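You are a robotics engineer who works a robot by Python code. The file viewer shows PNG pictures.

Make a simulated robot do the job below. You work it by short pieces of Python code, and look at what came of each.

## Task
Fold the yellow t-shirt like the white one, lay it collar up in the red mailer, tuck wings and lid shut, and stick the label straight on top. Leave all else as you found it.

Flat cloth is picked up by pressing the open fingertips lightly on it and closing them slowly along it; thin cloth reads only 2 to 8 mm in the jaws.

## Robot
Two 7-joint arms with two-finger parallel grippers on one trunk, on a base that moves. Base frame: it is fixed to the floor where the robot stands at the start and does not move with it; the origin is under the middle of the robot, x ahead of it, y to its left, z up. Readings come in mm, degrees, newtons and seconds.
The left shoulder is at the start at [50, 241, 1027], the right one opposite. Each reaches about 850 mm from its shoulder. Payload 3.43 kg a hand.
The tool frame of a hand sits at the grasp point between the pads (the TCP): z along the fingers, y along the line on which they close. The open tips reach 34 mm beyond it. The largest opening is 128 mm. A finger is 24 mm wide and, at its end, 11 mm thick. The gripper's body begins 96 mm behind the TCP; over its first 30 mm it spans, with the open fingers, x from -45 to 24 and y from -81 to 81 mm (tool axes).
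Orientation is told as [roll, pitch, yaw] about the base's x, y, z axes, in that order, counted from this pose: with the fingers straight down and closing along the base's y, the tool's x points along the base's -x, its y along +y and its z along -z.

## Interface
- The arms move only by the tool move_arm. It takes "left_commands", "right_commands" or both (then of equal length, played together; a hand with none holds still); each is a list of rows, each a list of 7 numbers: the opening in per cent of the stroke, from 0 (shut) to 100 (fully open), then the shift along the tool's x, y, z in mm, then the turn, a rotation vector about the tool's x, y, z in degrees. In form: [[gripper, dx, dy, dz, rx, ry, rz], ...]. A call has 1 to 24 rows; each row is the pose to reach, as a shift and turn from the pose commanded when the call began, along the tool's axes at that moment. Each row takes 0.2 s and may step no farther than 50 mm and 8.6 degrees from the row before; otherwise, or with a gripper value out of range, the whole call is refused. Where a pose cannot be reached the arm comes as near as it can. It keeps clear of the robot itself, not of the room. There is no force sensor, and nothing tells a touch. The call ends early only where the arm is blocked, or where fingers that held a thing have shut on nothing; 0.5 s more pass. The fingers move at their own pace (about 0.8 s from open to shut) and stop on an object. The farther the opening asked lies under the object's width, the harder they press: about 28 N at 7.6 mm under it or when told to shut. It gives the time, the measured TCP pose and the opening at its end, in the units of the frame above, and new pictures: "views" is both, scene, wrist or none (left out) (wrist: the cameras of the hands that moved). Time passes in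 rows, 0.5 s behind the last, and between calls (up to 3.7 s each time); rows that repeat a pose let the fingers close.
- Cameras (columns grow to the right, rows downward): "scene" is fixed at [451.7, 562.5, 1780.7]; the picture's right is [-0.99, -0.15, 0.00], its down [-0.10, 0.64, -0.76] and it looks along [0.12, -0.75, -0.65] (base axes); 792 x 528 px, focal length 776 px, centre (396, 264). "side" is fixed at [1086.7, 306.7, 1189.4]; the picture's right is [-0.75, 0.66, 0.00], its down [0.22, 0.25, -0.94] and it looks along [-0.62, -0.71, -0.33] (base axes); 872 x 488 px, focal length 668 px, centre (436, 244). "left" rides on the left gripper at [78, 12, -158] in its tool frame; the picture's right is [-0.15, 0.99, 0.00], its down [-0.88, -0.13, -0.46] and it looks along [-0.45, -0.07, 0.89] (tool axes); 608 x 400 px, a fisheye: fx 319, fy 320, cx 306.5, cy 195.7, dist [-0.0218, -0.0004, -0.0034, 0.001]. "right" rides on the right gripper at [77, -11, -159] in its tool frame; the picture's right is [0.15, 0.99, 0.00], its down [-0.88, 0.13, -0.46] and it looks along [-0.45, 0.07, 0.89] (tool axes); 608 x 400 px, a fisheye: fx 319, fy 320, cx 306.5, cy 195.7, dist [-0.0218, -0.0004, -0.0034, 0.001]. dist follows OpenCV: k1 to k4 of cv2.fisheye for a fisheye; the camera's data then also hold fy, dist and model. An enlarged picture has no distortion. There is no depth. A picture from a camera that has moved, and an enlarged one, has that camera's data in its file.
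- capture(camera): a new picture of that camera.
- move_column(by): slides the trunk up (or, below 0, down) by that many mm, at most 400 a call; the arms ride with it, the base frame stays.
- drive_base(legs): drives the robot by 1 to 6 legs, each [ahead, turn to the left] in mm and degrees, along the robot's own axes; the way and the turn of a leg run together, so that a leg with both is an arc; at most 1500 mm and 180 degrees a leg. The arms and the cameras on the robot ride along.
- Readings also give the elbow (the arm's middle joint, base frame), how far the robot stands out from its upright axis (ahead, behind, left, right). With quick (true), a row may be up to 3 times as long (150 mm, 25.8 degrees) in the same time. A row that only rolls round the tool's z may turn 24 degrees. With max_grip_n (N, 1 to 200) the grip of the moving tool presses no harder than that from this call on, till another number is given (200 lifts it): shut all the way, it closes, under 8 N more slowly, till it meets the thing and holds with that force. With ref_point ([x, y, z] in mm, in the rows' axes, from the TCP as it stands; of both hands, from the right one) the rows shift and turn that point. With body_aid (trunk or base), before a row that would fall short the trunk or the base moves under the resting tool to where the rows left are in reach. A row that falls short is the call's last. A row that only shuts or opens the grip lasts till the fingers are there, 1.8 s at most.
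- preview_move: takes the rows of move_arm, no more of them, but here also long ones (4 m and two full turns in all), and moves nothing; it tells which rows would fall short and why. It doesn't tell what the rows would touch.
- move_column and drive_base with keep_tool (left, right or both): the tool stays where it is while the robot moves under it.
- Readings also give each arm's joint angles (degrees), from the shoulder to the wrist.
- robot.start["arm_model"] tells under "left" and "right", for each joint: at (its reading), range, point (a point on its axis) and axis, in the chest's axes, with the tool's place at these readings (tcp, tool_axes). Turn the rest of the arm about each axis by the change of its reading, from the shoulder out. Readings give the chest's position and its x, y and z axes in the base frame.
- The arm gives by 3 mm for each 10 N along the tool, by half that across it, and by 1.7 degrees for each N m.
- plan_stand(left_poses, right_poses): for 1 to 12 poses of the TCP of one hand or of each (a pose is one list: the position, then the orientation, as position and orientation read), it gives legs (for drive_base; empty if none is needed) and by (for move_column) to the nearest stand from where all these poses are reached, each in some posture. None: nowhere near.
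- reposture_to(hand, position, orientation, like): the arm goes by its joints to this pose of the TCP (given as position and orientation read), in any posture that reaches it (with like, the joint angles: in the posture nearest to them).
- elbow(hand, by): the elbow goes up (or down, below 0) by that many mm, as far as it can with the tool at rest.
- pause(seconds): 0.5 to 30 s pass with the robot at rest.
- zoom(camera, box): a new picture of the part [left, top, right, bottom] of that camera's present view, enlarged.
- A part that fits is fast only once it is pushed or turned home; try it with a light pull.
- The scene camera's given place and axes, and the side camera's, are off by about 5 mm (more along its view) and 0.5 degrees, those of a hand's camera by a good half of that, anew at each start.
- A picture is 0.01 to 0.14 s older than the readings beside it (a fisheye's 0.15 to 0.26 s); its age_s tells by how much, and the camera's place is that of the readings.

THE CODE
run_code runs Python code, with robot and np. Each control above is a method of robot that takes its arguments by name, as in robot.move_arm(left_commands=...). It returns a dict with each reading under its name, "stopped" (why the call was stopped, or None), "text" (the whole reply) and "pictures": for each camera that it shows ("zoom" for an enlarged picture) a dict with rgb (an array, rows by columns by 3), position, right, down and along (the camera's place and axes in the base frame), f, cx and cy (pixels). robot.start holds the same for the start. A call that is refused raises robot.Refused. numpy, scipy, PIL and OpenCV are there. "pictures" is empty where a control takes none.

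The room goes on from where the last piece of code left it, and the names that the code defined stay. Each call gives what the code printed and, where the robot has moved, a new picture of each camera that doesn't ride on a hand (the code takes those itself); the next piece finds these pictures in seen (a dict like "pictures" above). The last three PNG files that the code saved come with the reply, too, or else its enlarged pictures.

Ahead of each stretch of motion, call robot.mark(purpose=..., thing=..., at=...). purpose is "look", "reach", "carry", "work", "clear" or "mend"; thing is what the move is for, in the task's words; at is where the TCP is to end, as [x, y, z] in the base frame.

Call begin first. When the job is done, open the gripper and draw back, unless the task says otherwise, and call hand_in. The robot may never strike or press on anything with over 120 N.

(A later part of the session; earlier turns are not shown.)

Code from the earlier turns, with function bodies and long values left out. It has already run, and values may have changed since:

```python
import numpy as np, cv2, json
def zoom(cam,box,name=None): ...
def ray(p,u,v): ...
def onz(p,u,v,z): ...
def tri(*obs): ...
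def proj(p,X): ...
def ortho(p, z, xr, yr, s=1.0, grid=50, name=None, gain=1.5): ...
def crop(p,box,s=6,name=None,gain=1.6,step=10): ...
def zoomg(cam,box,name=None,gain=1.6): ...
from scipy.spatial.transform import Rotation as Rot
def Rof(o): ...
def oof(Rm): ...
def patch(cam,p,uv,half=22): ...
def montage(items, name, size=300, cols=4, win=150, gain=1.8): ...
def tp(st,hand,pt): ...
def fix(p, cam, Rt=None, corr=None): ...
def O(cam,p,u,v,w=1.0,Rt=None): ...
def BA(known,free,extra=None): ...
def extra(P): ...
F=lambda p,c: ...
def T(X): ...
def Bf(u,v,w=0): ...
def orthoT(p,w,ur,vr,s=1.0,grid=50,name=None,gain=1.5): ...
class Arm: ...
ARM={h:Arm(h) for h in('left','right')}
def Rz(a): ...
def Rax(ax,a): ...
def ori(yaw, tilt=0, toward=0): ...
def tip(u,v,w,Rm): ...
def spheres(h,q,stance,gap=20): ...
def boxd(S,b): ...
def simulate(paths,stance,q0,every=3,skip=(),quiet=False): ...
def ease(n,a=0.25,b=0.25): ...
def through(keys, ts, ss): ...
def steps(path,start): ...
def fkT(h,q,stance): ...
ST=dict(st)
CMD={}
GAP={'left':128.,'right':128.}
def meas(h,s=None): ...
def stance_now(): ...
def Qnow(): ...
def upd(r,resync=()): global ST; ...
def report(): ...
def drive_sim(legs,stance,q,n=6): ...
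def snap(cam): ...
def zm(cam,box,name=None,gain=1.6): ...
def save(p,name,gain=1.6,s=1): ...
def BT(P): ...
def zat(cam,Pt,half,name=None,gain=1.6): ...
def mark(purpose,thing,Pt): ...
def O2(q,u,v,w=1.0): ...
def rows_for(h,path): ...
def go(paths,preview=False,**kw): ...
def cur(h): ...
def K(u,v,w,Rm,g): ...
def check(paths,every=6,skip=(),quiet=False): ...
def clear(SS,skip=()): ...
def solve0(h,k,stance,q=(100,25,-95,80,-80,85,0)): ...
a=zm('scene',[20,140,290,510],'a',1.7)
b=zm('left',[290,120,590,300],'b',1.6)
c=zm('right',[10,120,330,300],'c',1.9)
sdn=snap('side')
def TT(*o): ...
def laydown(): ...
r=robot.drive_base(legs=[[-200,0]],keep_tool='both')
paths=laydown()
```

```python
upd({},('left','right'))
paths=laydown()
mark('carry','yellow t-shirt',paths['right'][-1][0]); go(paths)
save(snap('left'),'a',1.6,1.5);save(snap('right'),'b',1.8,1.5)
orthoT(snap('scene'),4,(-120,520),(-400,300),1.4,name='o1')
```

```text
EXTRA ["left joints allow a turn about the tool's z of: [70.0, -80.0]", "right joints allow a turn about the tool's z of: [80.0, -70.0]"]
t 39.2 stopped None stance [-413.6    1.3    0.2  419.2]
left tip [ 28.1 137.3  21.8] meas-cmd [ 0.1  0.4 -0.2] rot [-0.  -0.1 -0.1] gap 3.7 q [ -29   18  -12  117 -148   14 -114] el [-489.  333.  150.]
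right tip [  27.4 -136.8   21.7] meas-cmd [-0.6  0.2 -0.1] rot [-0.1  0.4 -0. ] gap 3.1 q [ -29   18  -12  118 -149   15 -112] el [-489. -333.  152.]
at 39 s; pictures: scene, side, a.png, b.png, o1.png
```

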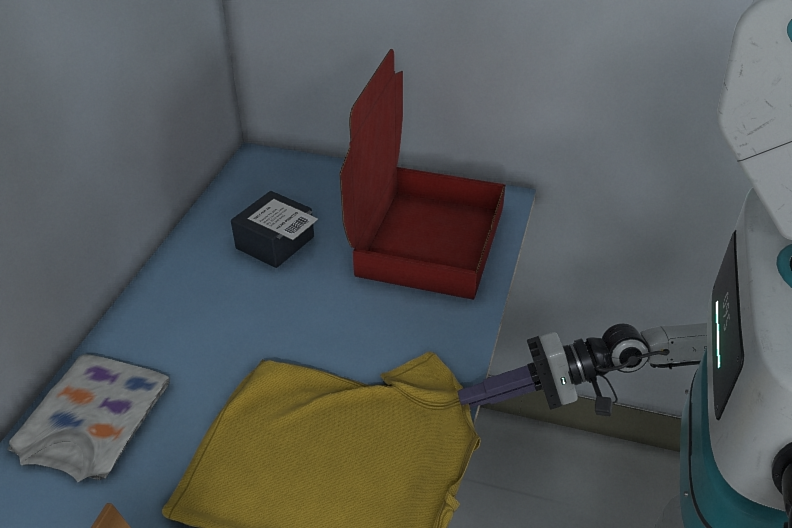

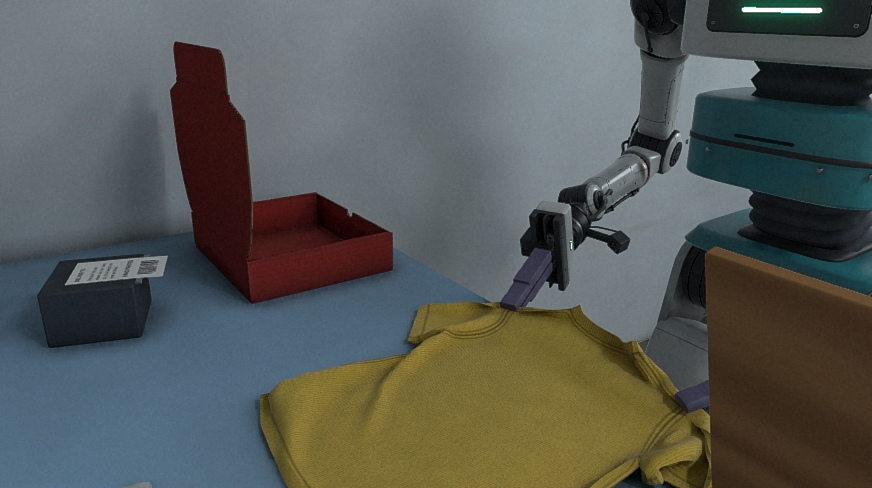

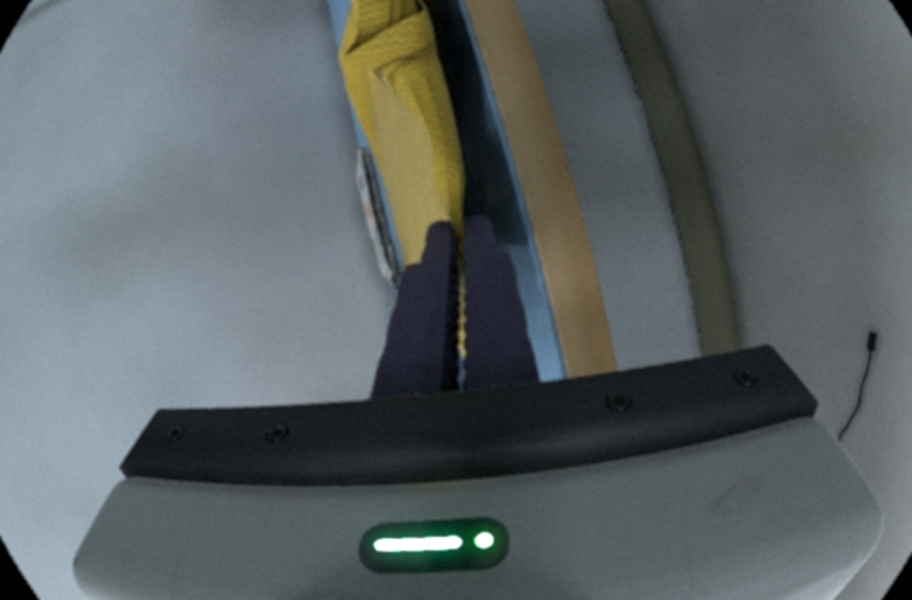

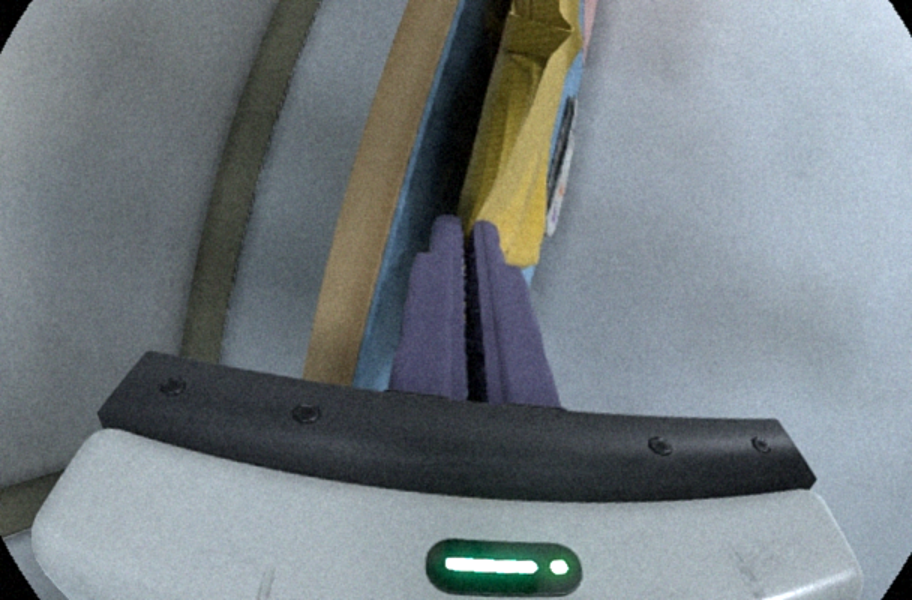

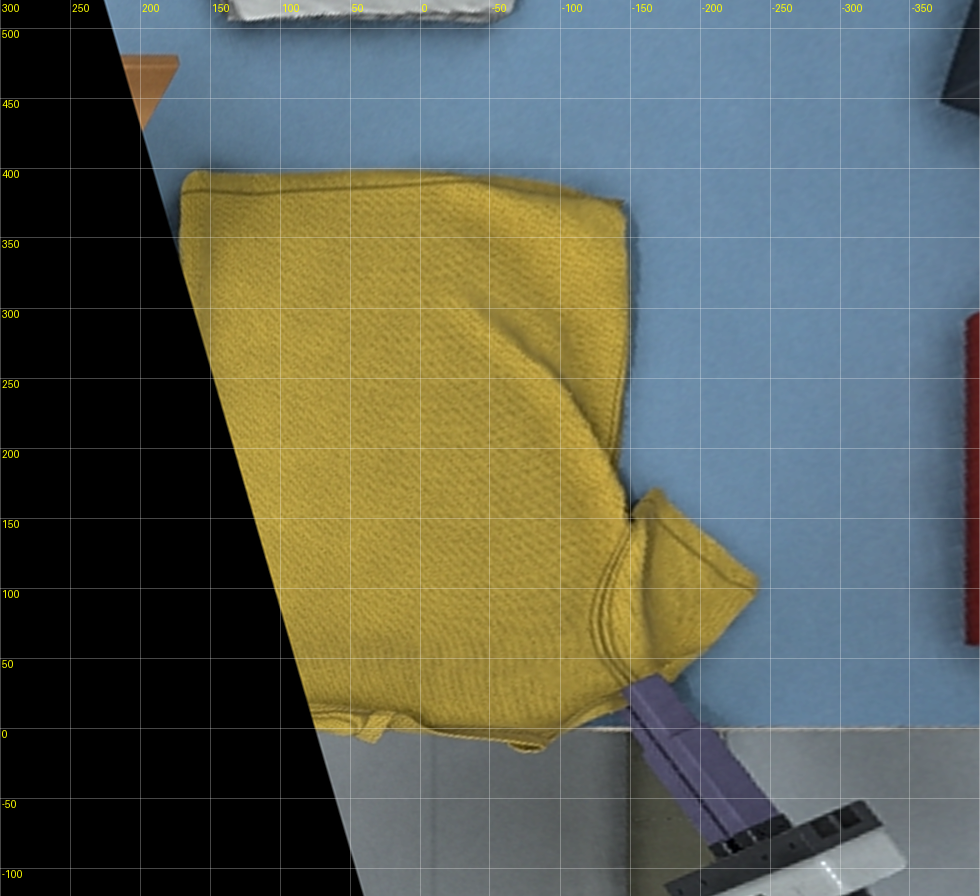

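```python
a=zm('side',[560,320,760,488],'a',1.9); b=zm('side',[240,280,600,488],'b',1.7); c=zm('scene',[150,330,500,528],'c',1.7)
```

```text
at 39 s; pictures: a.png, b.png, c.png
```

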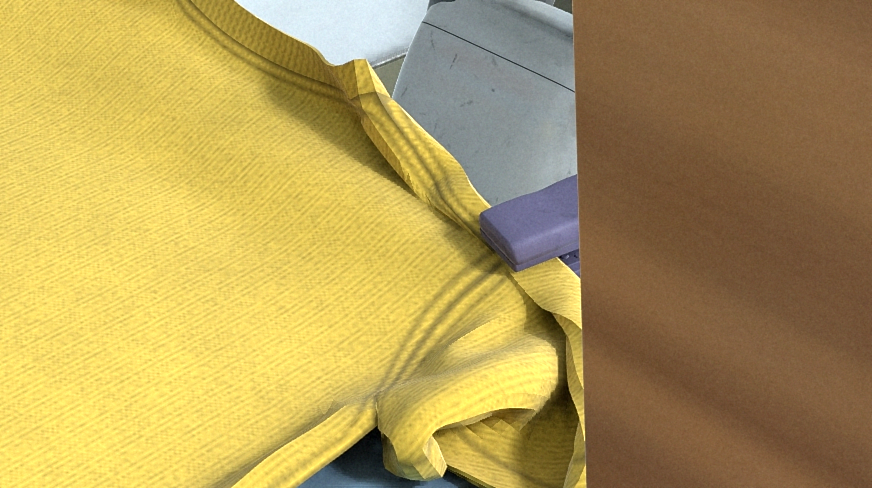

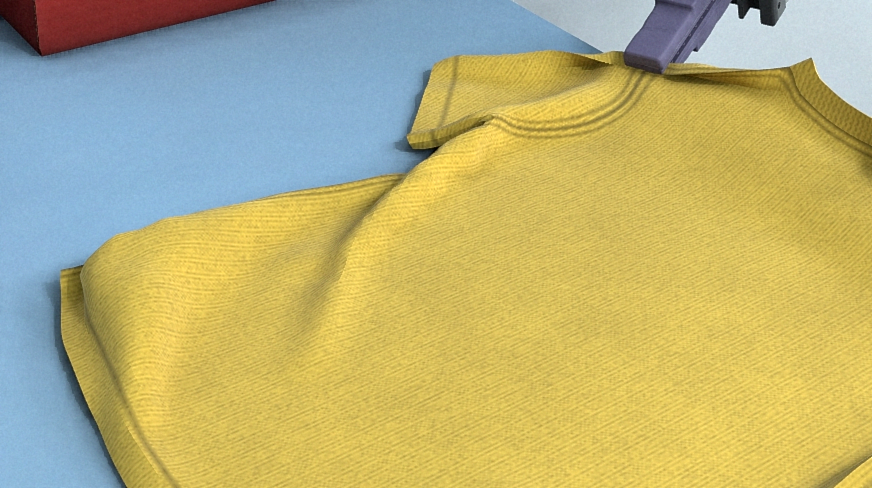

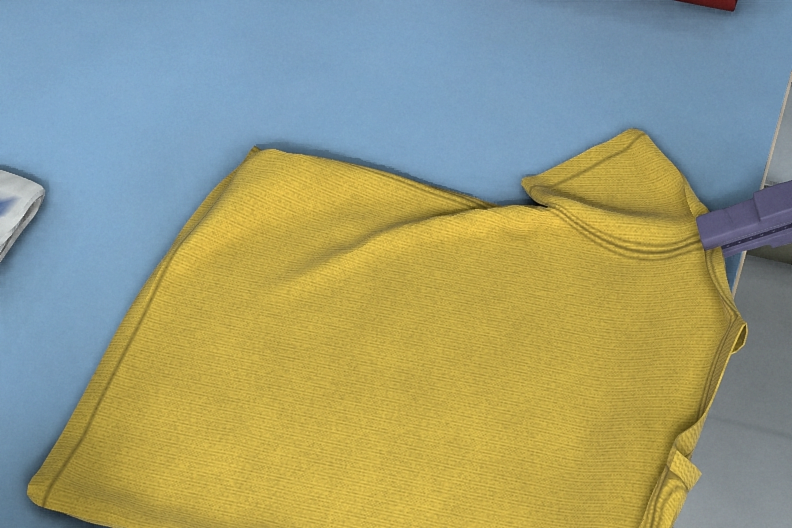

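```python
paths={}
for h,sg in(('left',1),('right',-1)):
    p,Rm,g=cur(h); up=Rm[:,1]*np.sign(Rm[2,1]); z=Rm[:,2]; back=-np.array([z[0],z[1],0]);back/=np.linalg.norm(back)
    paths[h]=[(p+up*4,Rm,14),(p+up*8+back*4,Rm,26),(p+up*8+back*12,Rm,30),(p+up*8+back*26,Rm,32),(p+up*10+back*44,Rm,34),(p+up*16+back*60,Rm,36),(p+up*26+back*70,Rm,40)]
check(paths,every=3); r=go(paths,True)
if 'every row' in r['text']:
    mark('clear','yellow t-shirt',paths['right'][-1][0]); go(paths)
    orthoT(snap('scene'),4,(-120,520),(-400,300),1.4,name='o1')
    orthoT(snap('side'),4,(-120,520),(-400,300),1.4,name='o2')
    a=zm('side',[560,320,760,488],'a',1.9)
```

```text
left 7 max step [17.5  0. ]
right 7 max step [17.5  0. ]
0  l e0/0 q[ -29   15  -10  118 -143   17 -121] el[-494  318  147] r e0/0 q[ -29   16  -10  118 -144   16 -119] el[-492 -321  149] [(57, 'r.cam-trunk'), (58, 'l.cam-trunk')]
3  l e0/0 q[ -34   15   -8  121 -136   16 -128] el[-517  321  160] r e0/0 q[ -35   16   -7  121 -136   15 -127] el[-516 -323  162] [(36, 'l.cam-trunk'), (36, 'r.cam-trunk')]
6  l e0/0 q[ -42   19   -5  127 -132   13 -129] el[-548  343  190] r e0/0 q[ -43   20   -5  127 -132   12 -128] el[-547 -345  192] [(11, 'l.cam-trunk'), (13, 'r.cam-trunk')]
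worst (11, 'l.cam-trunk') ik err 0.0
preview: every row is in reach
EXTRA ["left joints allow a turn about the tool's z of: [80.0, -110.0]", "right joints allow a turn about the tool's z of: [110.0, -80.0]"]
t 41.3 stopped None stance [-413.6    1.2    0.2  419.1]
left tip [-28.8 163.   47.1] meas-cmd [-0.1  0.9  0.5] rot [-0.1  0.1 -0.1] gap 39.8 q [ -42   23   -7  127 -142   11 -117] el [-542.  362.  194.]
right tip [ -28.7 -162.4   47.3] meas-cmd [-0.1 -0.2  0.6] rot [ 0.2  0.1 -0. ] gap 40.0 q [ -43   23   -7  127 -142   10 -117] el [-541. -360.  196.]
at 42 s; pictures: scene, side, o1.png, o2.png, a.png
```

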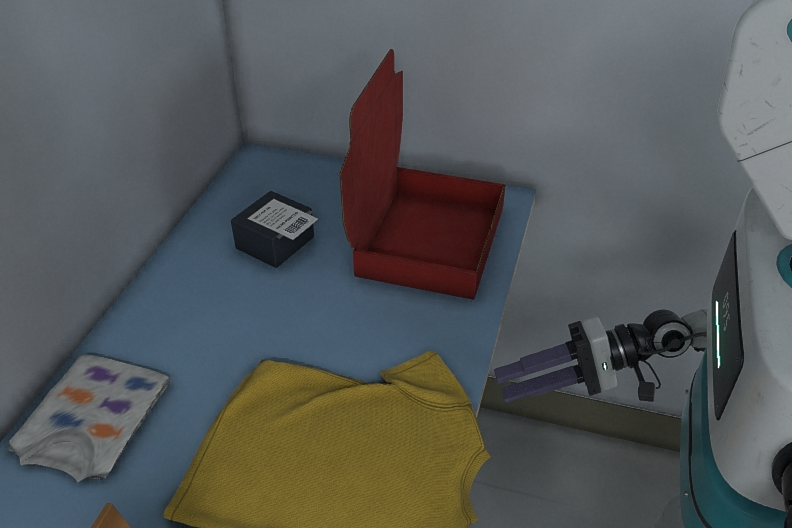

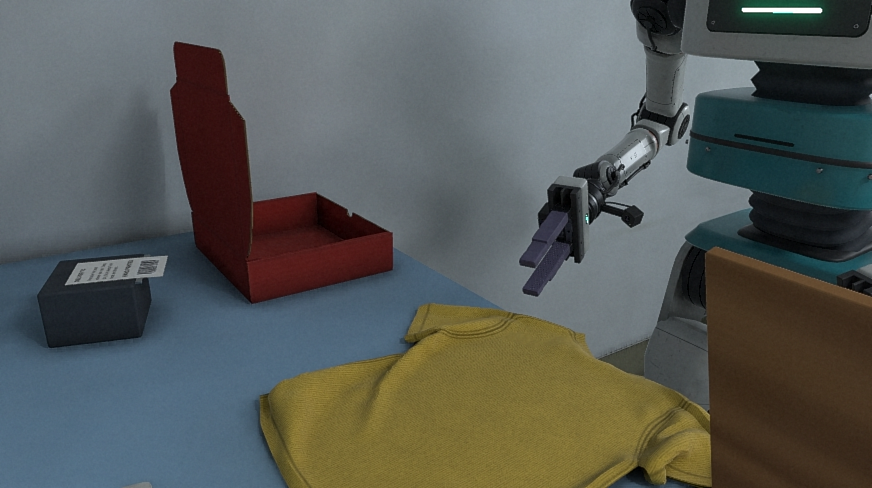

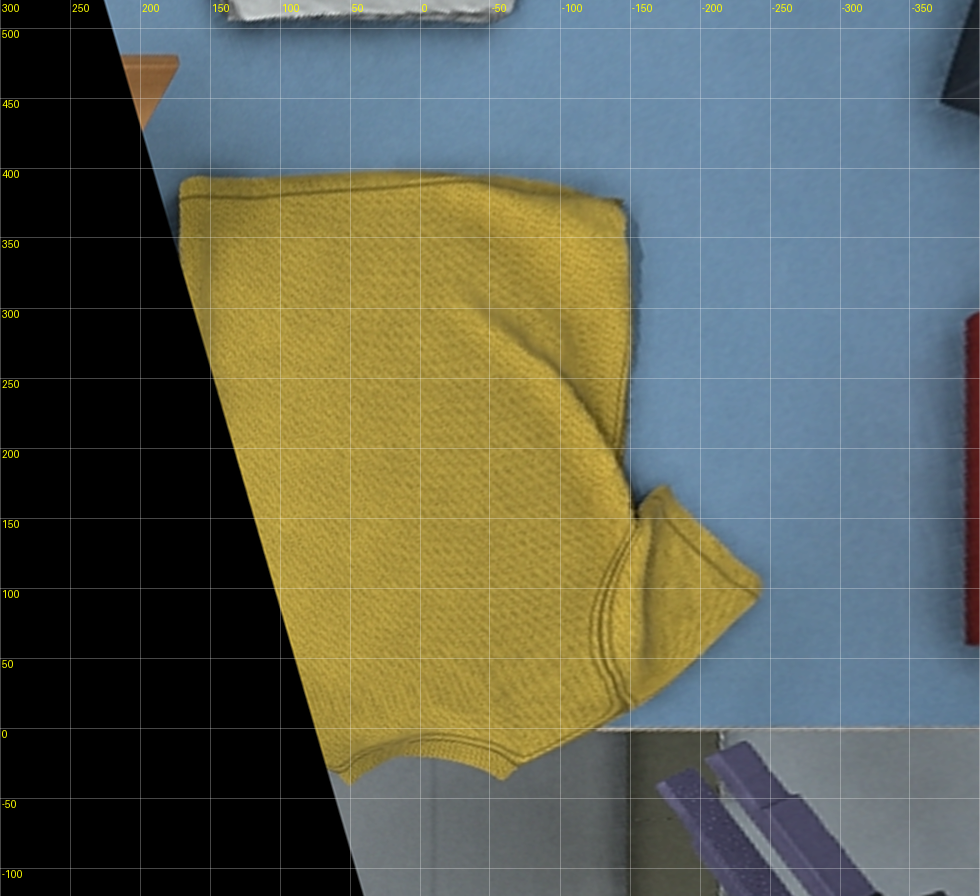

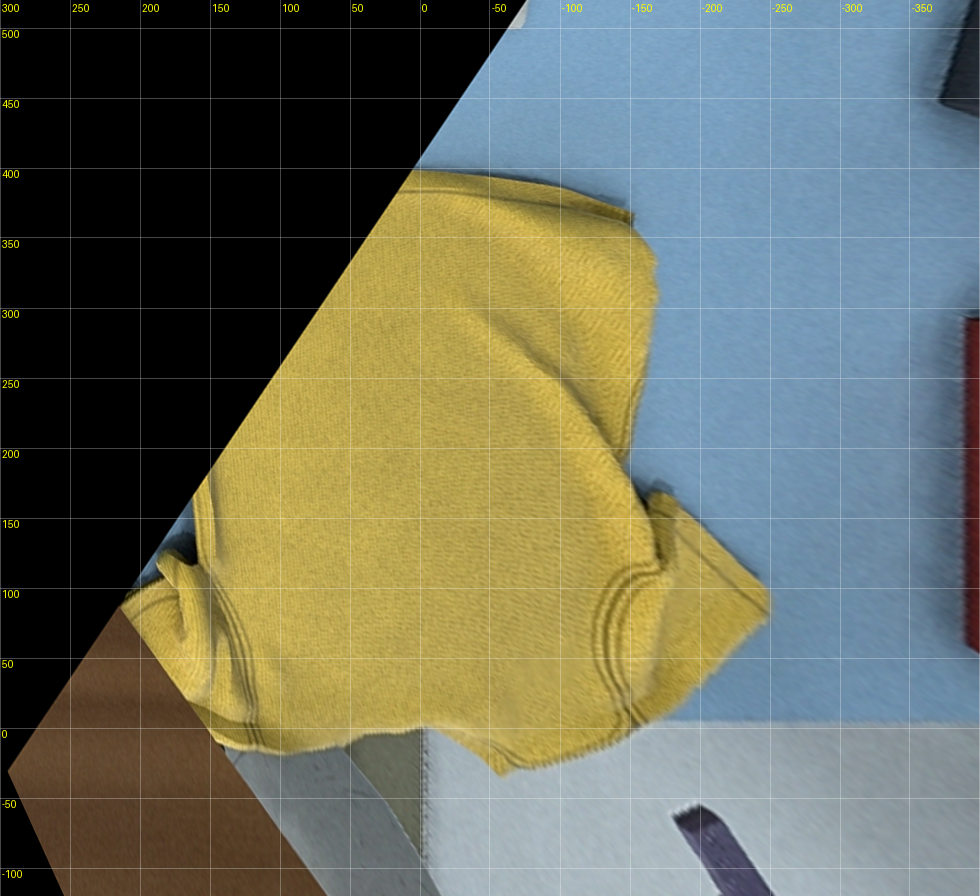

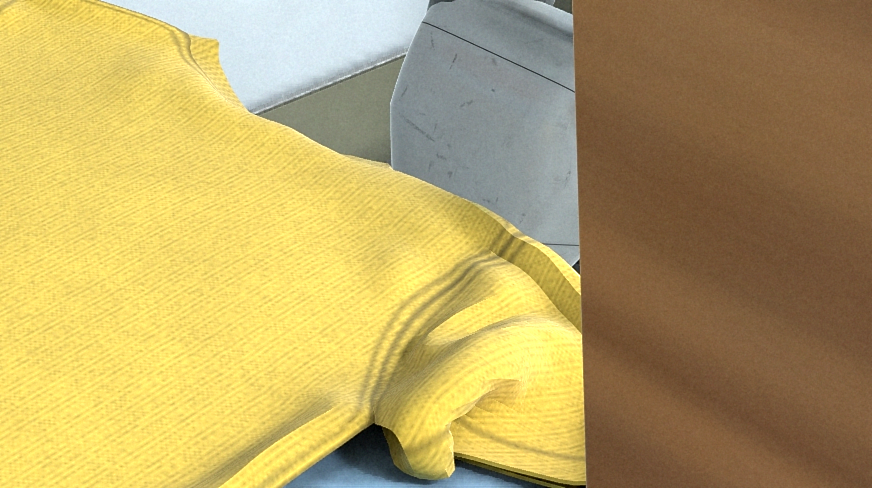

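```python
a=zat('side',[350,-130,10],55,'a',1.7); b=zat('scene',[350,-130,10],40,'b',1.8)
stn=(-213,1.2,0.2,419)
far=[K(358,-128,10,ori(135,38,-45),0),K(372,-112,42,ori(130,42,-50),0),K(375,-82,62,ori(125,47,-55),0),K(375,-52,48,ori(120,52,-60),0),K(375,-33,22,ori(118,55,-62),0)]
near=[K(98,-218,3,ori(-90),0),K(72,-185,85,ori(-90),0),K(66,-90,140,ori(-90),0),K(66,0,90,ori(-90,5,90),0),K(66,50,22,ori(-90,10,90),0)]
pp={'left':through(far,range(5),np.linspace(0,4,9)),'right':through(near,range(5),np.linspace(0,4,9))}
q0={'left':solve0('left',far[0],stn),'right':solve0('right',near[0],stn,(80,60,-95,130,-100,85,-10))}
simulate(pp,stn,q0,every=2)
```

```text
0  l e0/0 q[  70    6  -99   72 -130   41   39] el[127 254 310] r e0/0 q[  65   59  -95  129 -117   78  -16] el[   0 -494  343] [(96, 'l.body-r.body'), (100, 'l.body-table')]
2  l e0/0 q[  72   12  -98   76 -125   36   30] el[129 286 324] r e0/0 q[  74   55  -89  139 -105   89   -5] el[  25 -482  365] [(69, 'r.body-trunk'), (105, 'l.upper-binlid')]
4  l e0/0 q[  73   20  -97   82 -119   29   19] el[120 331 329] r e0/0 q[ 83  32 -86 134 -94  94  12] el[ 110 -387  389] [(49, 'r.body-trunk'), (90, 'l.fore-binlid')]
6  l e0/0 q[  71   26 -100   81 -101   18   -4] el[107 361 324] r e0/0 q[  79   18  -93  124 -104   86   17] el[ 133 -317  361] [(49, 'r.body-trunk'), (74, 'l.fore-binlid')]
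8  l e0/0 q[ 64  28 -95  76 -81  16 -33] el[ 90 371 294] r e0/0 q[  72   13 -100  116 -115   76   16] el[ 128 -289  320] [(49, 'r.body-trunk'), (65, 'l.fore-binlid')]
worst (49, 'r.body-trunk') ik err 0.0
at 42 s; pictures: a.png, b.png
```

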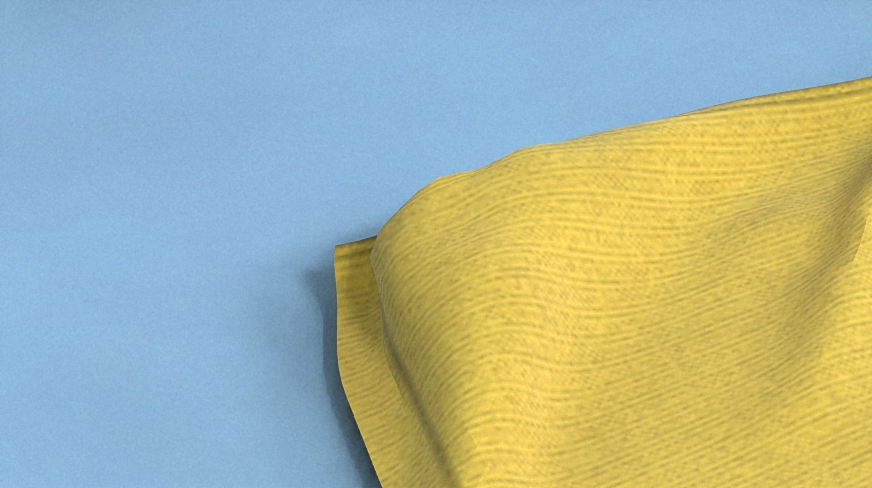

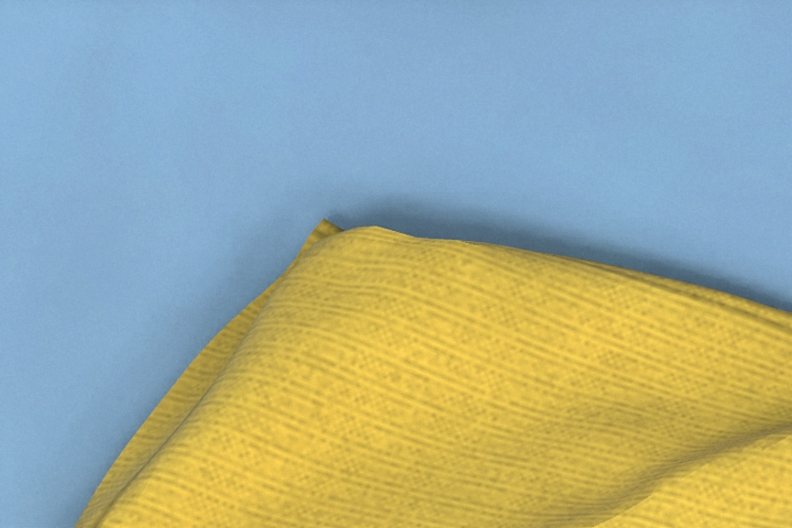

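```python
print('corner',TT((a,335,244),(b,324,219)),'hump',TT((a,440,177),(b,372,226)))
paths={'left':through([cur('left'),K(50,70,95,ori(95,58,-35),40),K(135,-105,75,ori(135,38,-45),42)],[0,.45,1],ease(18,.2,.25)),
 'right':through([cur('right'),K(-45,-185,85,ori(-76,40,14),40),K(-105,-218,70,ori(-90),42)],[0,.45,1],ease(18,.2,.25))}
check(paths,every=4); r=go(paths,True)
```

```text
corner (array([ 372.1, -137.2,   13.3]), [0.3, 0.3]) hump (array([ 350.1, -122.9,   32.1]), [0.2, 0.2])
left 18 max step [26.5  6. ]
right 18 max step [11.2  5.3]
0  l e0/0 q[ -42   20   -6  128 -139   14 -120] el[-544  345  187] r e0/0 q[ -43   20   -5  129 -139   14 -121] el[-547 -344  192] [(12, 'l.cam-trunk'), (13, 'r.cam-trunk')]
4  l e0/0 q[ -28   -8    2  134 -147   55 -113] el[-489  199  138] r e34/4 q[ -37  -13    7  141 -155   61 -127] el[-528 -173  165] [(3, 'r.fore-trunk'), (22, 'l.fore-trunk')]
8  l e2/0 q[  -5    6  -16  128 -161   67  -60] el[-375  267  110] r e69/9 q[  25   66  -59  141 -160   79  -24] el[-292 -515  294] [(44, 'l.fore-trunk'), (96, 'r.cam-trunk')]
12  l e0/0 q[  42   25  -62  111 -154   67   11] el[-166  357  209] r e12/2 q[  37   59  -56  141 -130   94  -23] el[-247 -496  287] [(101, 'r.body-trunk'), (137, 'l.body-r.cam')]
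16  l e0/0 q[  57   13  -73   90 -140   63   28] el[-103  293  259] r e0/0 q[  50   59  -65  136 -112   96  -19] el[-221 -495  312] [(104, 'l.body-r.cam'), (106, 'r.body-trunk')]
17  l e0/0 q[  59   12  -75   89 -138   62   29] el[-98 289 266] r e0/0 q[  52   59  -67  135 -111   96  -19] el[-219 -495  317] [(103, 'l.body-r.cam'), (107, 'r.body-trunk')]
worst (-5, 'r.fore-trunk') ik err 123.9
preview: right hand would fall short: row 5, 6, 7, 8, 9, 10, 11, 12, 13, 14, 15, 16, 17, 18 (row 5: joint 4 at its end (1 is at the shoulder); short by 4.0 mm and 1.0 degrees; another posture of the arm reaches the last pose; with body_aid the robot looks for a place from which the rows are in reach)
at 42 s; pictures: scene, side
```

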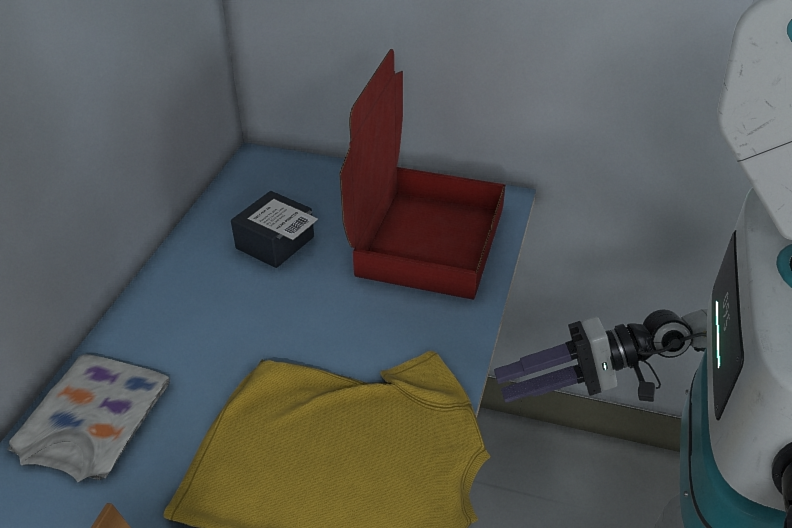

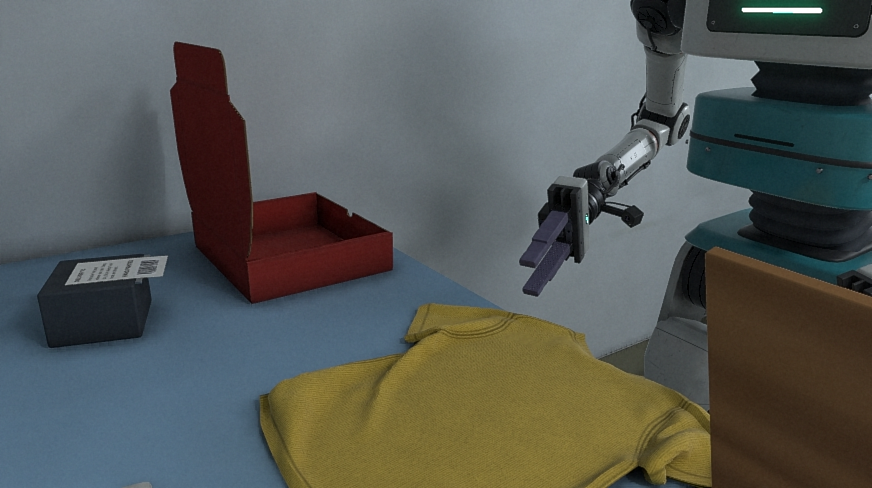

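```python
paths={'left':through([cur('left'),K(70,90,90,ori(95,58,-35),40),K(140,-60,80,ori(135,42,-45),42)],[0,.45,1],ease(18,.2,.25)),
 'right':through([cur('right'),K(70,-190,65,ori(-76,44,16),40),K(98,-220,55,ori(-90),42)],[0,.4,1],ease(18,.2,.25))}
_,w,e=check(paths,every=4); r=go(paths,True)
```

```text
left 18 max step [22.3  5.9]
right 18 max step [22.2  5.2]
0  l e0/0 q[ -41   20   -6  128 -139   15 -120] el[-543  346  187] r e0/0 q[ -42   20   -5  128 -139   15 -121] el[-543 -343  188] [(14, 'l.cam-trunk'), (17, 'r.cam-trunk')]
4  l e0/0 q[ -24   -5    2  132 -146   54 -110] el[-474  219  129] r e0/0 q[ -19  -10    8  133 -158   65 -122] el[-445 -189  124] [(19, 'r.fore-trunk'), (40, 'l.fore-trunk')]
8  l e0/0 q[  -4    3  -10  125 -156   68  -67] el[-367  257  109] r e0/0 q[  18   42  -32  124 -151   78  -54] el[-275 -441  199] [(53, 'l.fore-trunk'), (127, 'l.body-table')]
12  l e0/0 q[  27   23  -44  111 -153   67   -7] el[-217  349  167] r e0/0 q[  41   38  -44  105 -133   94  -51] el[-186 -421  239] [(124, 'l.cam-r.cam'), (130, 'l.fore-trunk')]
16  l e0/0 q[  47   19  -62   97 -143   63   19] el[-138  327  224] r e0/0 q[  59   37  -60   88 -116   97  -47] el[-136 -411  293] [(73, 'l.cam-r.cam'), (152, 'l.fore-bin')]
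17  l e0/0 q[  50   19  -65   96 -142   62   21] el[-131  328  233] r e0/0 q[  61   37  -64   87 -113   96  -47] el[-132 -412  301] [(70, 'l.cam-r.cam'), (152, 'l.fore-bin')]
worst (14, 'l.cam-trunk') ik err 14.7
preview: every row is in reach
at 42 s; pictures: scene, side
```

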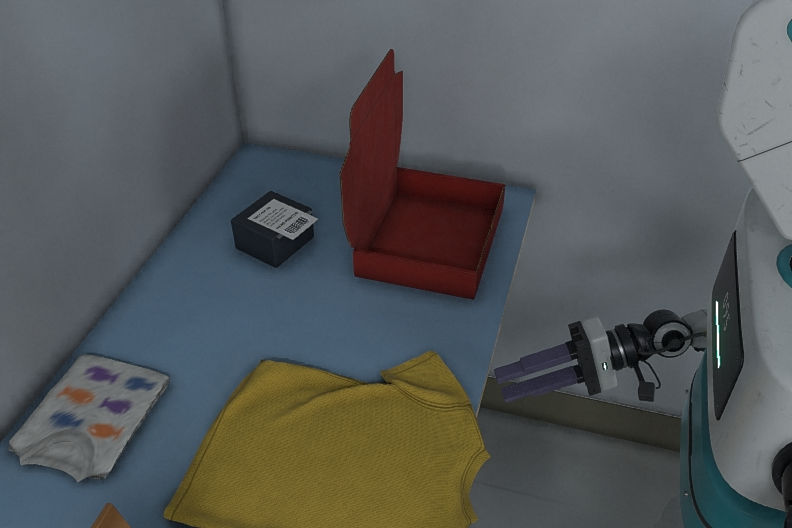

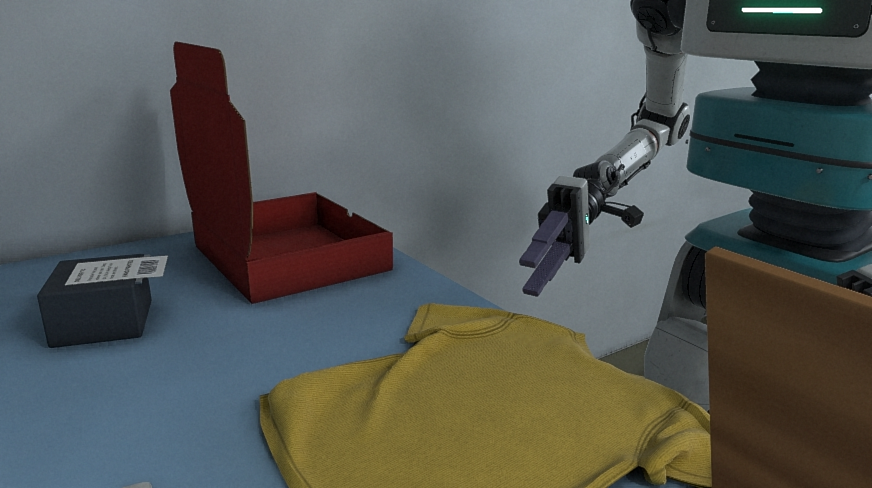

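```python
mark('reach','yellow t-shirt',paths['right'][-1][0]); go(paths)
lA=snap('left'); rA=snap('right')
if ST['stopped'] is None:
    r=robot.drive_base(legs=[[175,0]],keep_tool='right'); upd(r,('left','right')); report()
    lB=snap('left'); rB=snap('right'); save(lB,'a',1.6,1.5);save(rB,'b',1.8,1.5); save(lA,'c',1.6,1.5)
```

```text
EXTRA ["left joints allow a turn about the tool's z of: [290.0, -180.0]", "right joints allow a turn about the tool's z of: [230.0, -120.0]"]
t 47.3 stopped None stance [-413.6    1.1    0.2  419.5]
left tip [139.7 -59.6  79.8] meas-cmd [-0.3  0.5 -0.2] rot [-0.   0.  -0.1] gap 42.8 q [  40   13  -51   96 -147   69   11] el [-160.  299.  192.]
right tip [  98.  -220.5   54.7] meas-cmd [-0.1 -0.4 -0.3] rot [-0.1 -0.2 -0.1] gap 40.0 q [  46   27  -38   87 -133  110  -56] el [-149. -369.  236.]
t 51.3 stopped None stance [-240.2    1.7    0.2  419.7]
left tip [313.  -59.2  79.7] meas-cmd [0. 0. 0.] rot [0. 0. 0.] gap 42.8 q [  40   13  -51   96 -147   68   11] el [ 13. 300. 192.]
right tip [  96.2 -220.2   54.9] meas-cmd [0. 0. 0.] rot [0. 0. 0.] gap 40.0 q [  24   42  -34  128 -126  115  -35] el [ -77. -436.  208.]
at 51 s; pictures: scene, side, a.png, b.png, c.png
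```

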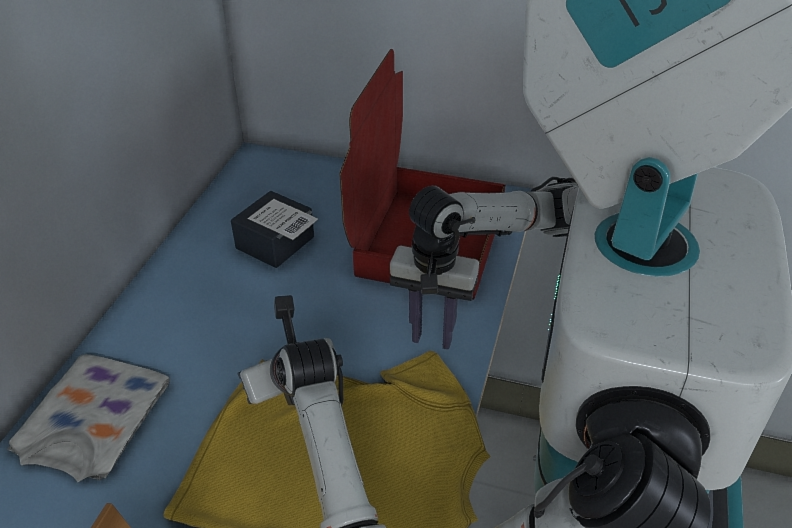

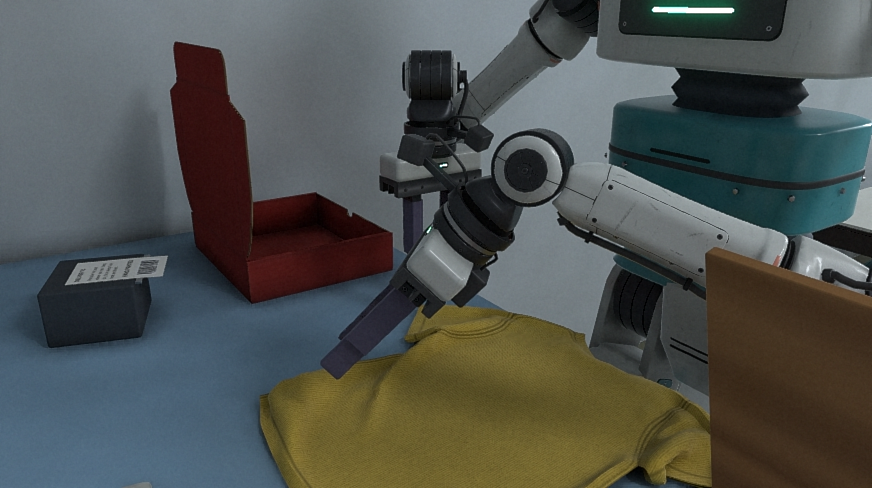

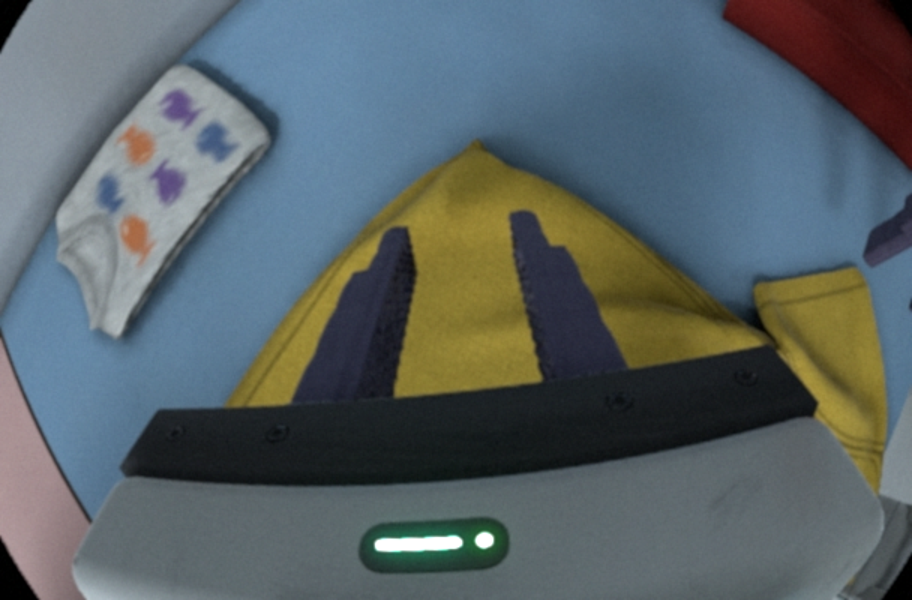

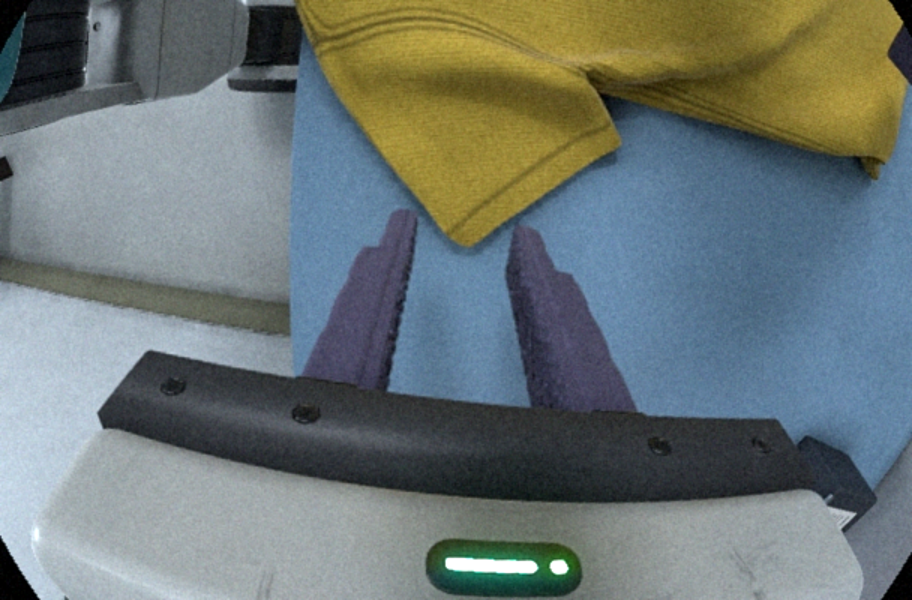

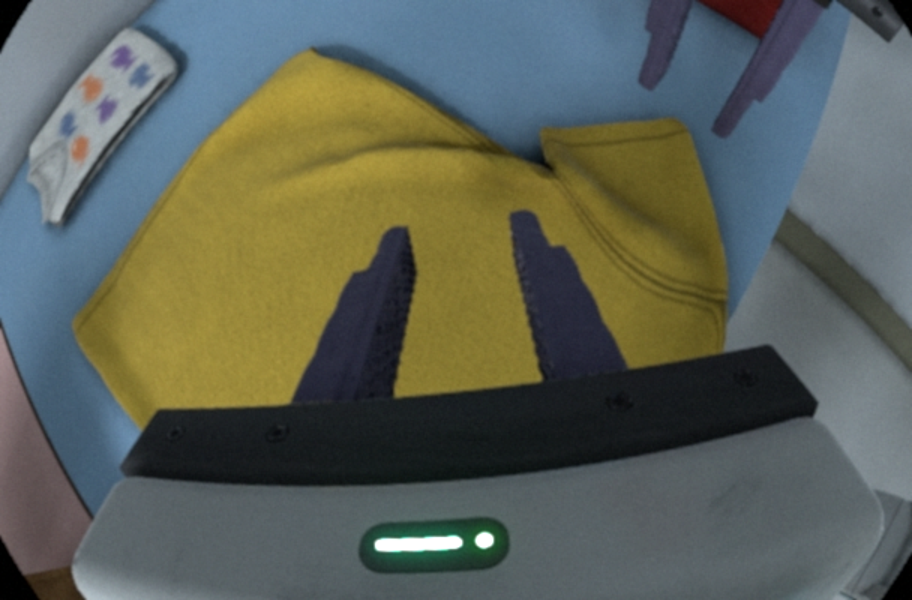

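```python
a=zat('right',[350,-130,15],45,'a',1.9); b=zat('left',[360,-130,15],55,'b',1.6)
orthoT(rB,4,(-20,260),(-300,-80),3,grid=20,name='o1',gain=1.8)
```

```text
at 51 s; pictures: a.png, b.png, o1.png
```

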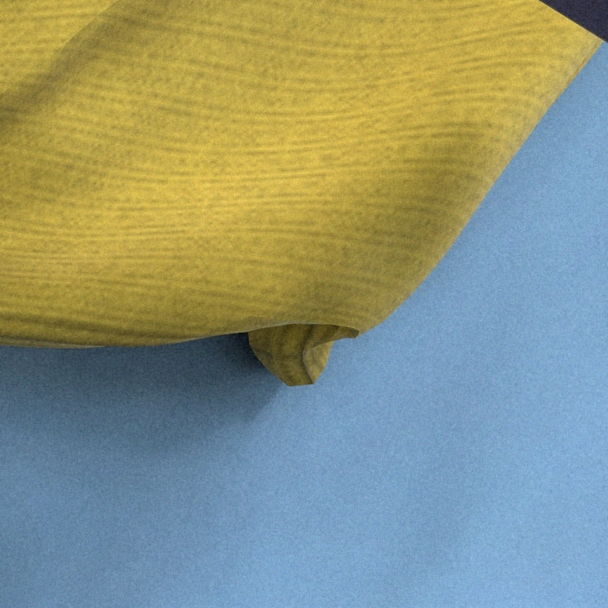

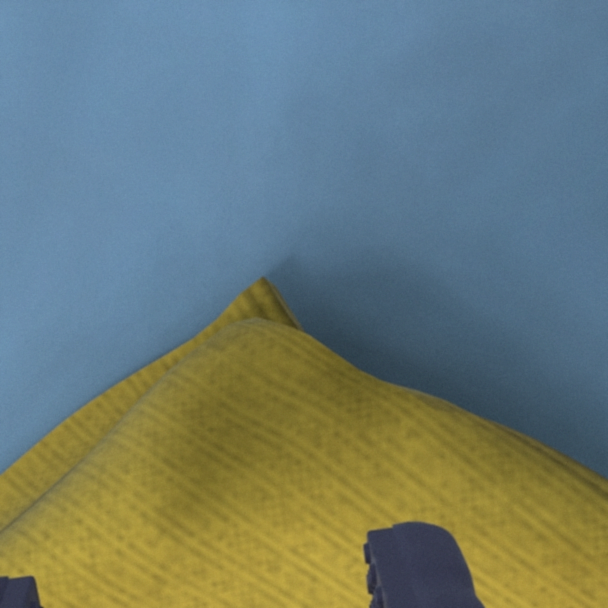

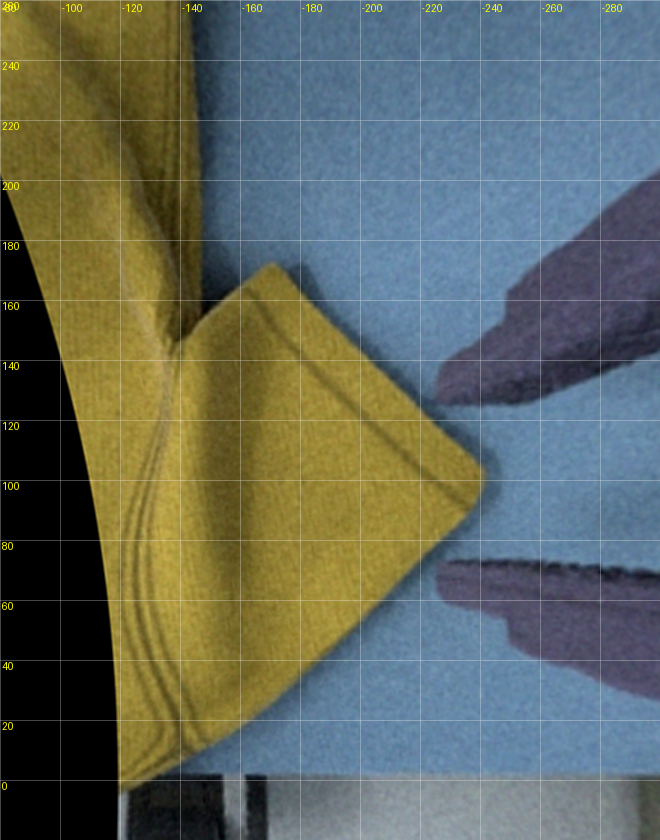

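```python
def ik2(s,p,Rm,q,it=12):
    q=np.array(q,float)
    for k in range(it):
        pp,RR,pts,axs=s.fk(q)
        e=np.r_[(p-pp)/300,Rot.from_matrix(Rm@RR.T).as_rotvec()]
        if np.linalg.norm(e)<2e-4: break
        J=np.r_[np.cross(axs,pp-pts).T/300,axs.T]; w=np.ones(7)
        for rep in range(3):
            W=np.diag(w); dq=W@J.T@np.linalg.solve(J@W@J.T+1e-4*np.eye(6),e); dq=dq/max(1,np.abs(dq).max()/0.2)
            qn=q+np.degrees(dq); bad=(qn<s.rng[:,0])|(qn>s.rng[:,1])
            if not bad.any(): break
            w[bad]=1e-4
        q=np.clip(qn,s.rng[:,0],s.rng[:,1])
    pp,RR,pts,axs=s.fk(q)
    return q,np.linalg.norm(p-pp),np.degrees(Rot.from_matrix(Rm@RR.T).magnitude()),pts
def simulate(paths,stance,q0,every=3,skip=(),quiet=False):
    q={h:np.array(q0[h],float) for h in q0}; n=max(len(v) for v in paths.values()); worst=[];emax=0
    C=Rz(stance[2]);o=np.array([stance[0],stance[1],stance[3]])
    for i in range(n):
        SS={};msg=''
        for h in q:
            g=GAP[h]
            if h in paths:
                p,Rm,g=paths[h][i]
                q[h],ep,er,pts=ik2(ARM[h],C.T@(p-o),C.T@Rm,q[h])
                emax=max(emax,ep+er*3)
                msg+=f" {h[0]} e{ep:.0f}/{er:.0f} q{np.round(q[h]).astype(int)} el{np.round(C@pts[3]+o).astype(int)}"
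            SS[h]=spheres(h,q[h],stance,g)
        c=clear(SS,skip); worst.append(c[0])
        if not quiet and (i%every==0 or i==n-1): print(i,msg,c[:2])
    if not quiet: print('worst',min(worst),'ik err',round(emax,1))
    return q,min(worst),emax
simulate(paths,(-413.6,1.2,0.2,419.1),{'left':[-42,23,-7,127,-142,11,-117],'right':[-43,23,-7,127,-142,10,-117]},every=99)
def swivel(h,q,dz):
    # joint angles with the elbow dz higher, tool at rest
    s=ARM[h];q=np.array(q,float);p,Rm,pts,axs=s.fk(q);z0=pts[3][2]
    for k in range(200):
        pp,RR,pts,axs=s.fk(q)
        if (pts[3][2]-z0-dz)*np.sign(dz)>=0: break
        J=np.r_[np.cross(axs,pp-pts).T/300,axs.T]; n=np.linalg.svd(J)[2][-1]
        dzq=np.cross(axs[:3],pts[3]-pts[:3])[:,2]@n[:3]
        q=ik2(s,p,Rm,q+n*np.sign(dzq*dz)*2)[0]
    return q
gL=K(363.7,-128.7,9.9,ori(135,38,-45),46); gR=K(98.5,-216,1.5,ori(-90),40)
app={'left':through([cur('left'),K(356,-121,50,ori(135,39,-45),46),gL],[0,.65,1],ease(9,.2,.35)),'right':through([cur('right'),K(98.5,-217,25,ori(-90),40),gR],[0,.6,1],ease(9,.2,.35))}
far=[gL,K(364,-116,42,ori(132,42,-48),0),K(362,-84,62,ori(126,46,-54),0),K(360,-52,50,ori(121,50,-59),0),K(358,-32,26,ori(118,52,-62),0)]
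near=[gR,K(76,-190,80,ori(-90),0),K(68,-92,138,ori(-90),0),K(68,0,90,ori(-90,5,90),0),K(68,48,22,ori(-90,10,90),0)]
pp={'left':app['left']+through(far,range(5),np.linspace(0,4,13)),'right':app['right']+through(near,range(5),np.linspace(0,4,13))}
for dz in(0,120):
    q0=Qnow(); 
    if dz: q0['left']=swivel('left',q0['left'],dz)
    print(dz); simulate(pp,stance_now(),q0,every=4)
go(pp,True)
```

```text
0  l e0/0 q[ -41   21   -7  128 -142   14 -116] el[-541  352  188] r e0/0 q[ -42   21   -6  128 -143   14 -117] el[-541 -350  189] [(14, 'l.cam-trunk'), (17, 'r.cam-trunk')]
17  l e0/0 q[  24   -7  -26   96 -164   80  -14] el[-223  197  146] r e0/0 q[  42   22  -29   87 -141  114  -61] el[-153 -344  215] [(45, 'l.fore-trunk'), (70, 'l.cam-r.cam')]
worst (-2, 'l.fore-trunk') ik err 0.0
0
0  l e0/0 q[  41   12  -52   94 -147   68   11] el[ 18 292 195] r e0/0 q[  24   42  -34  128 -127  115  -35] el[ -77 -436  207] [(32, 'l.upper-bin'), (106, 'l.body-r.cam')]
4  l e0/0 q[  47    0  -54   73 -148   63    8] el[ 43 227 215] r e0/0 q[  21   42  -36  125 -130  110  -37] el[ -86 -436  202] [(78, 'l.upper-bin'), (98, 'l.body-r.body')]
8  l e0/0 q[  46   -4  -55   62 -148   57    5] el[ 41 208 215] r e0/0 q[  19   42  -38  123 -133  107  -38] el[ -94 -435  198] [(91, 'l.upper-bin'), (97, 'l.body-r.body')]
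12  l e0/0 q[  46    2  -54   71 -145   57    2] el[ 39 237 211] r e0/0 q[  38   46  -49  133 -116  111  -20] el[ -37 -449  249] [(68, 'l.upper-bin'), (99, 'r.body-trunk')]
16  l e0/0 q[  44   12  -50   78 -131   54  -13] el[ 29 293 206] r e0/0 q[  62   24  -68  126 -106  110    5] el[  72 -347  292] [(40, 'l.upper-bin'), (78, 'r.body-trunk')]
20  l e0/0 q[  40   18  -48   76 -116   48  -32] el[ 13 323 199] r e0/0 q[  55   14  -78  114 -121   97    2] el[  62 -296  247] [(35, 'l.upper-bin'), (76, 'l.body-r.body')]
21  l e0/0 q[  39   18  -48   74 -113   47  -36] el[  9 325 197] r e0/0 q[  52   14  -80  112 -125   92    1] el[  55 -295  236] [(34, 'l.upper-bin'), (73, 'l.body-r.body')]
worst (32, 'l.upper-bin') ik err 0.1
120
0  l e0/0 q[  70   22  -90   94 -134   48   38] el[ 86 340 318] r e0/0 q[  24   42  -34  128 -127  115  -35] el[ -77 -436  207] [(106, 'l.body-r.cam'), (131, 'l.fore-binlid')]
4  l e0/0 q[  70    7  -91   73 -127   46   31] el[100 264 314] r e0/0 q[  21   42  -36  125 -130  110  -37] el[ -86 -436  202] [(98, 'l.body-r.body'), (132, 'r.body-trunk')]
8  l e0/0 q[  67    3  -92   62 -126   41   26] el[ 95 238 297] r e0/0 q[  19   42  -38  123 -133  107  -38] el[ -94 -435  198] [(97, 'l.body-r.body'), (100, 'l.body-table')]
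12  l e0/0 q[  68    9  -91   71 -126   39   25] el[ 97 273 306] r e0/0 q[  38   46  -49  133 -116  111  -20] el[ -37 -449  249] [(99, 'r.body-trunk'), (118, 'l.body-r.body')]
16  l e0/0 q[  69   21  -91   78 -114   31    8] el[ 86 334 313] r e0/0 q[  62   24  -68  126 -106  110    5] el[  72 -347  292] [(78, 'r.body-trunk'), (108, 'l.body-r.body')]
20  l e0/0 q[ 65  26 -91  76 -93  23 -21] el[ 68 362 297] r e0/0 q[  55   14  -78  114 -121   97    2] el[  62 -296  247] [(76, 'l.body-r.body'), (78, 'r.body-trunk')]
21  l e0/0 q[ 63  26 -89  74 -88  23 -29] el[ 63 364 288] r e0/0 q[  52   14  -80  112 -125   92    1] el[  55 -295  236] [(73, 'l.body-r.body'), (78, 'r.body-trunk')]
worst (73, 'l.body-r.body') ik err 0.1
preview: every row is in reach
at 51 s; pictures: scene, side
```

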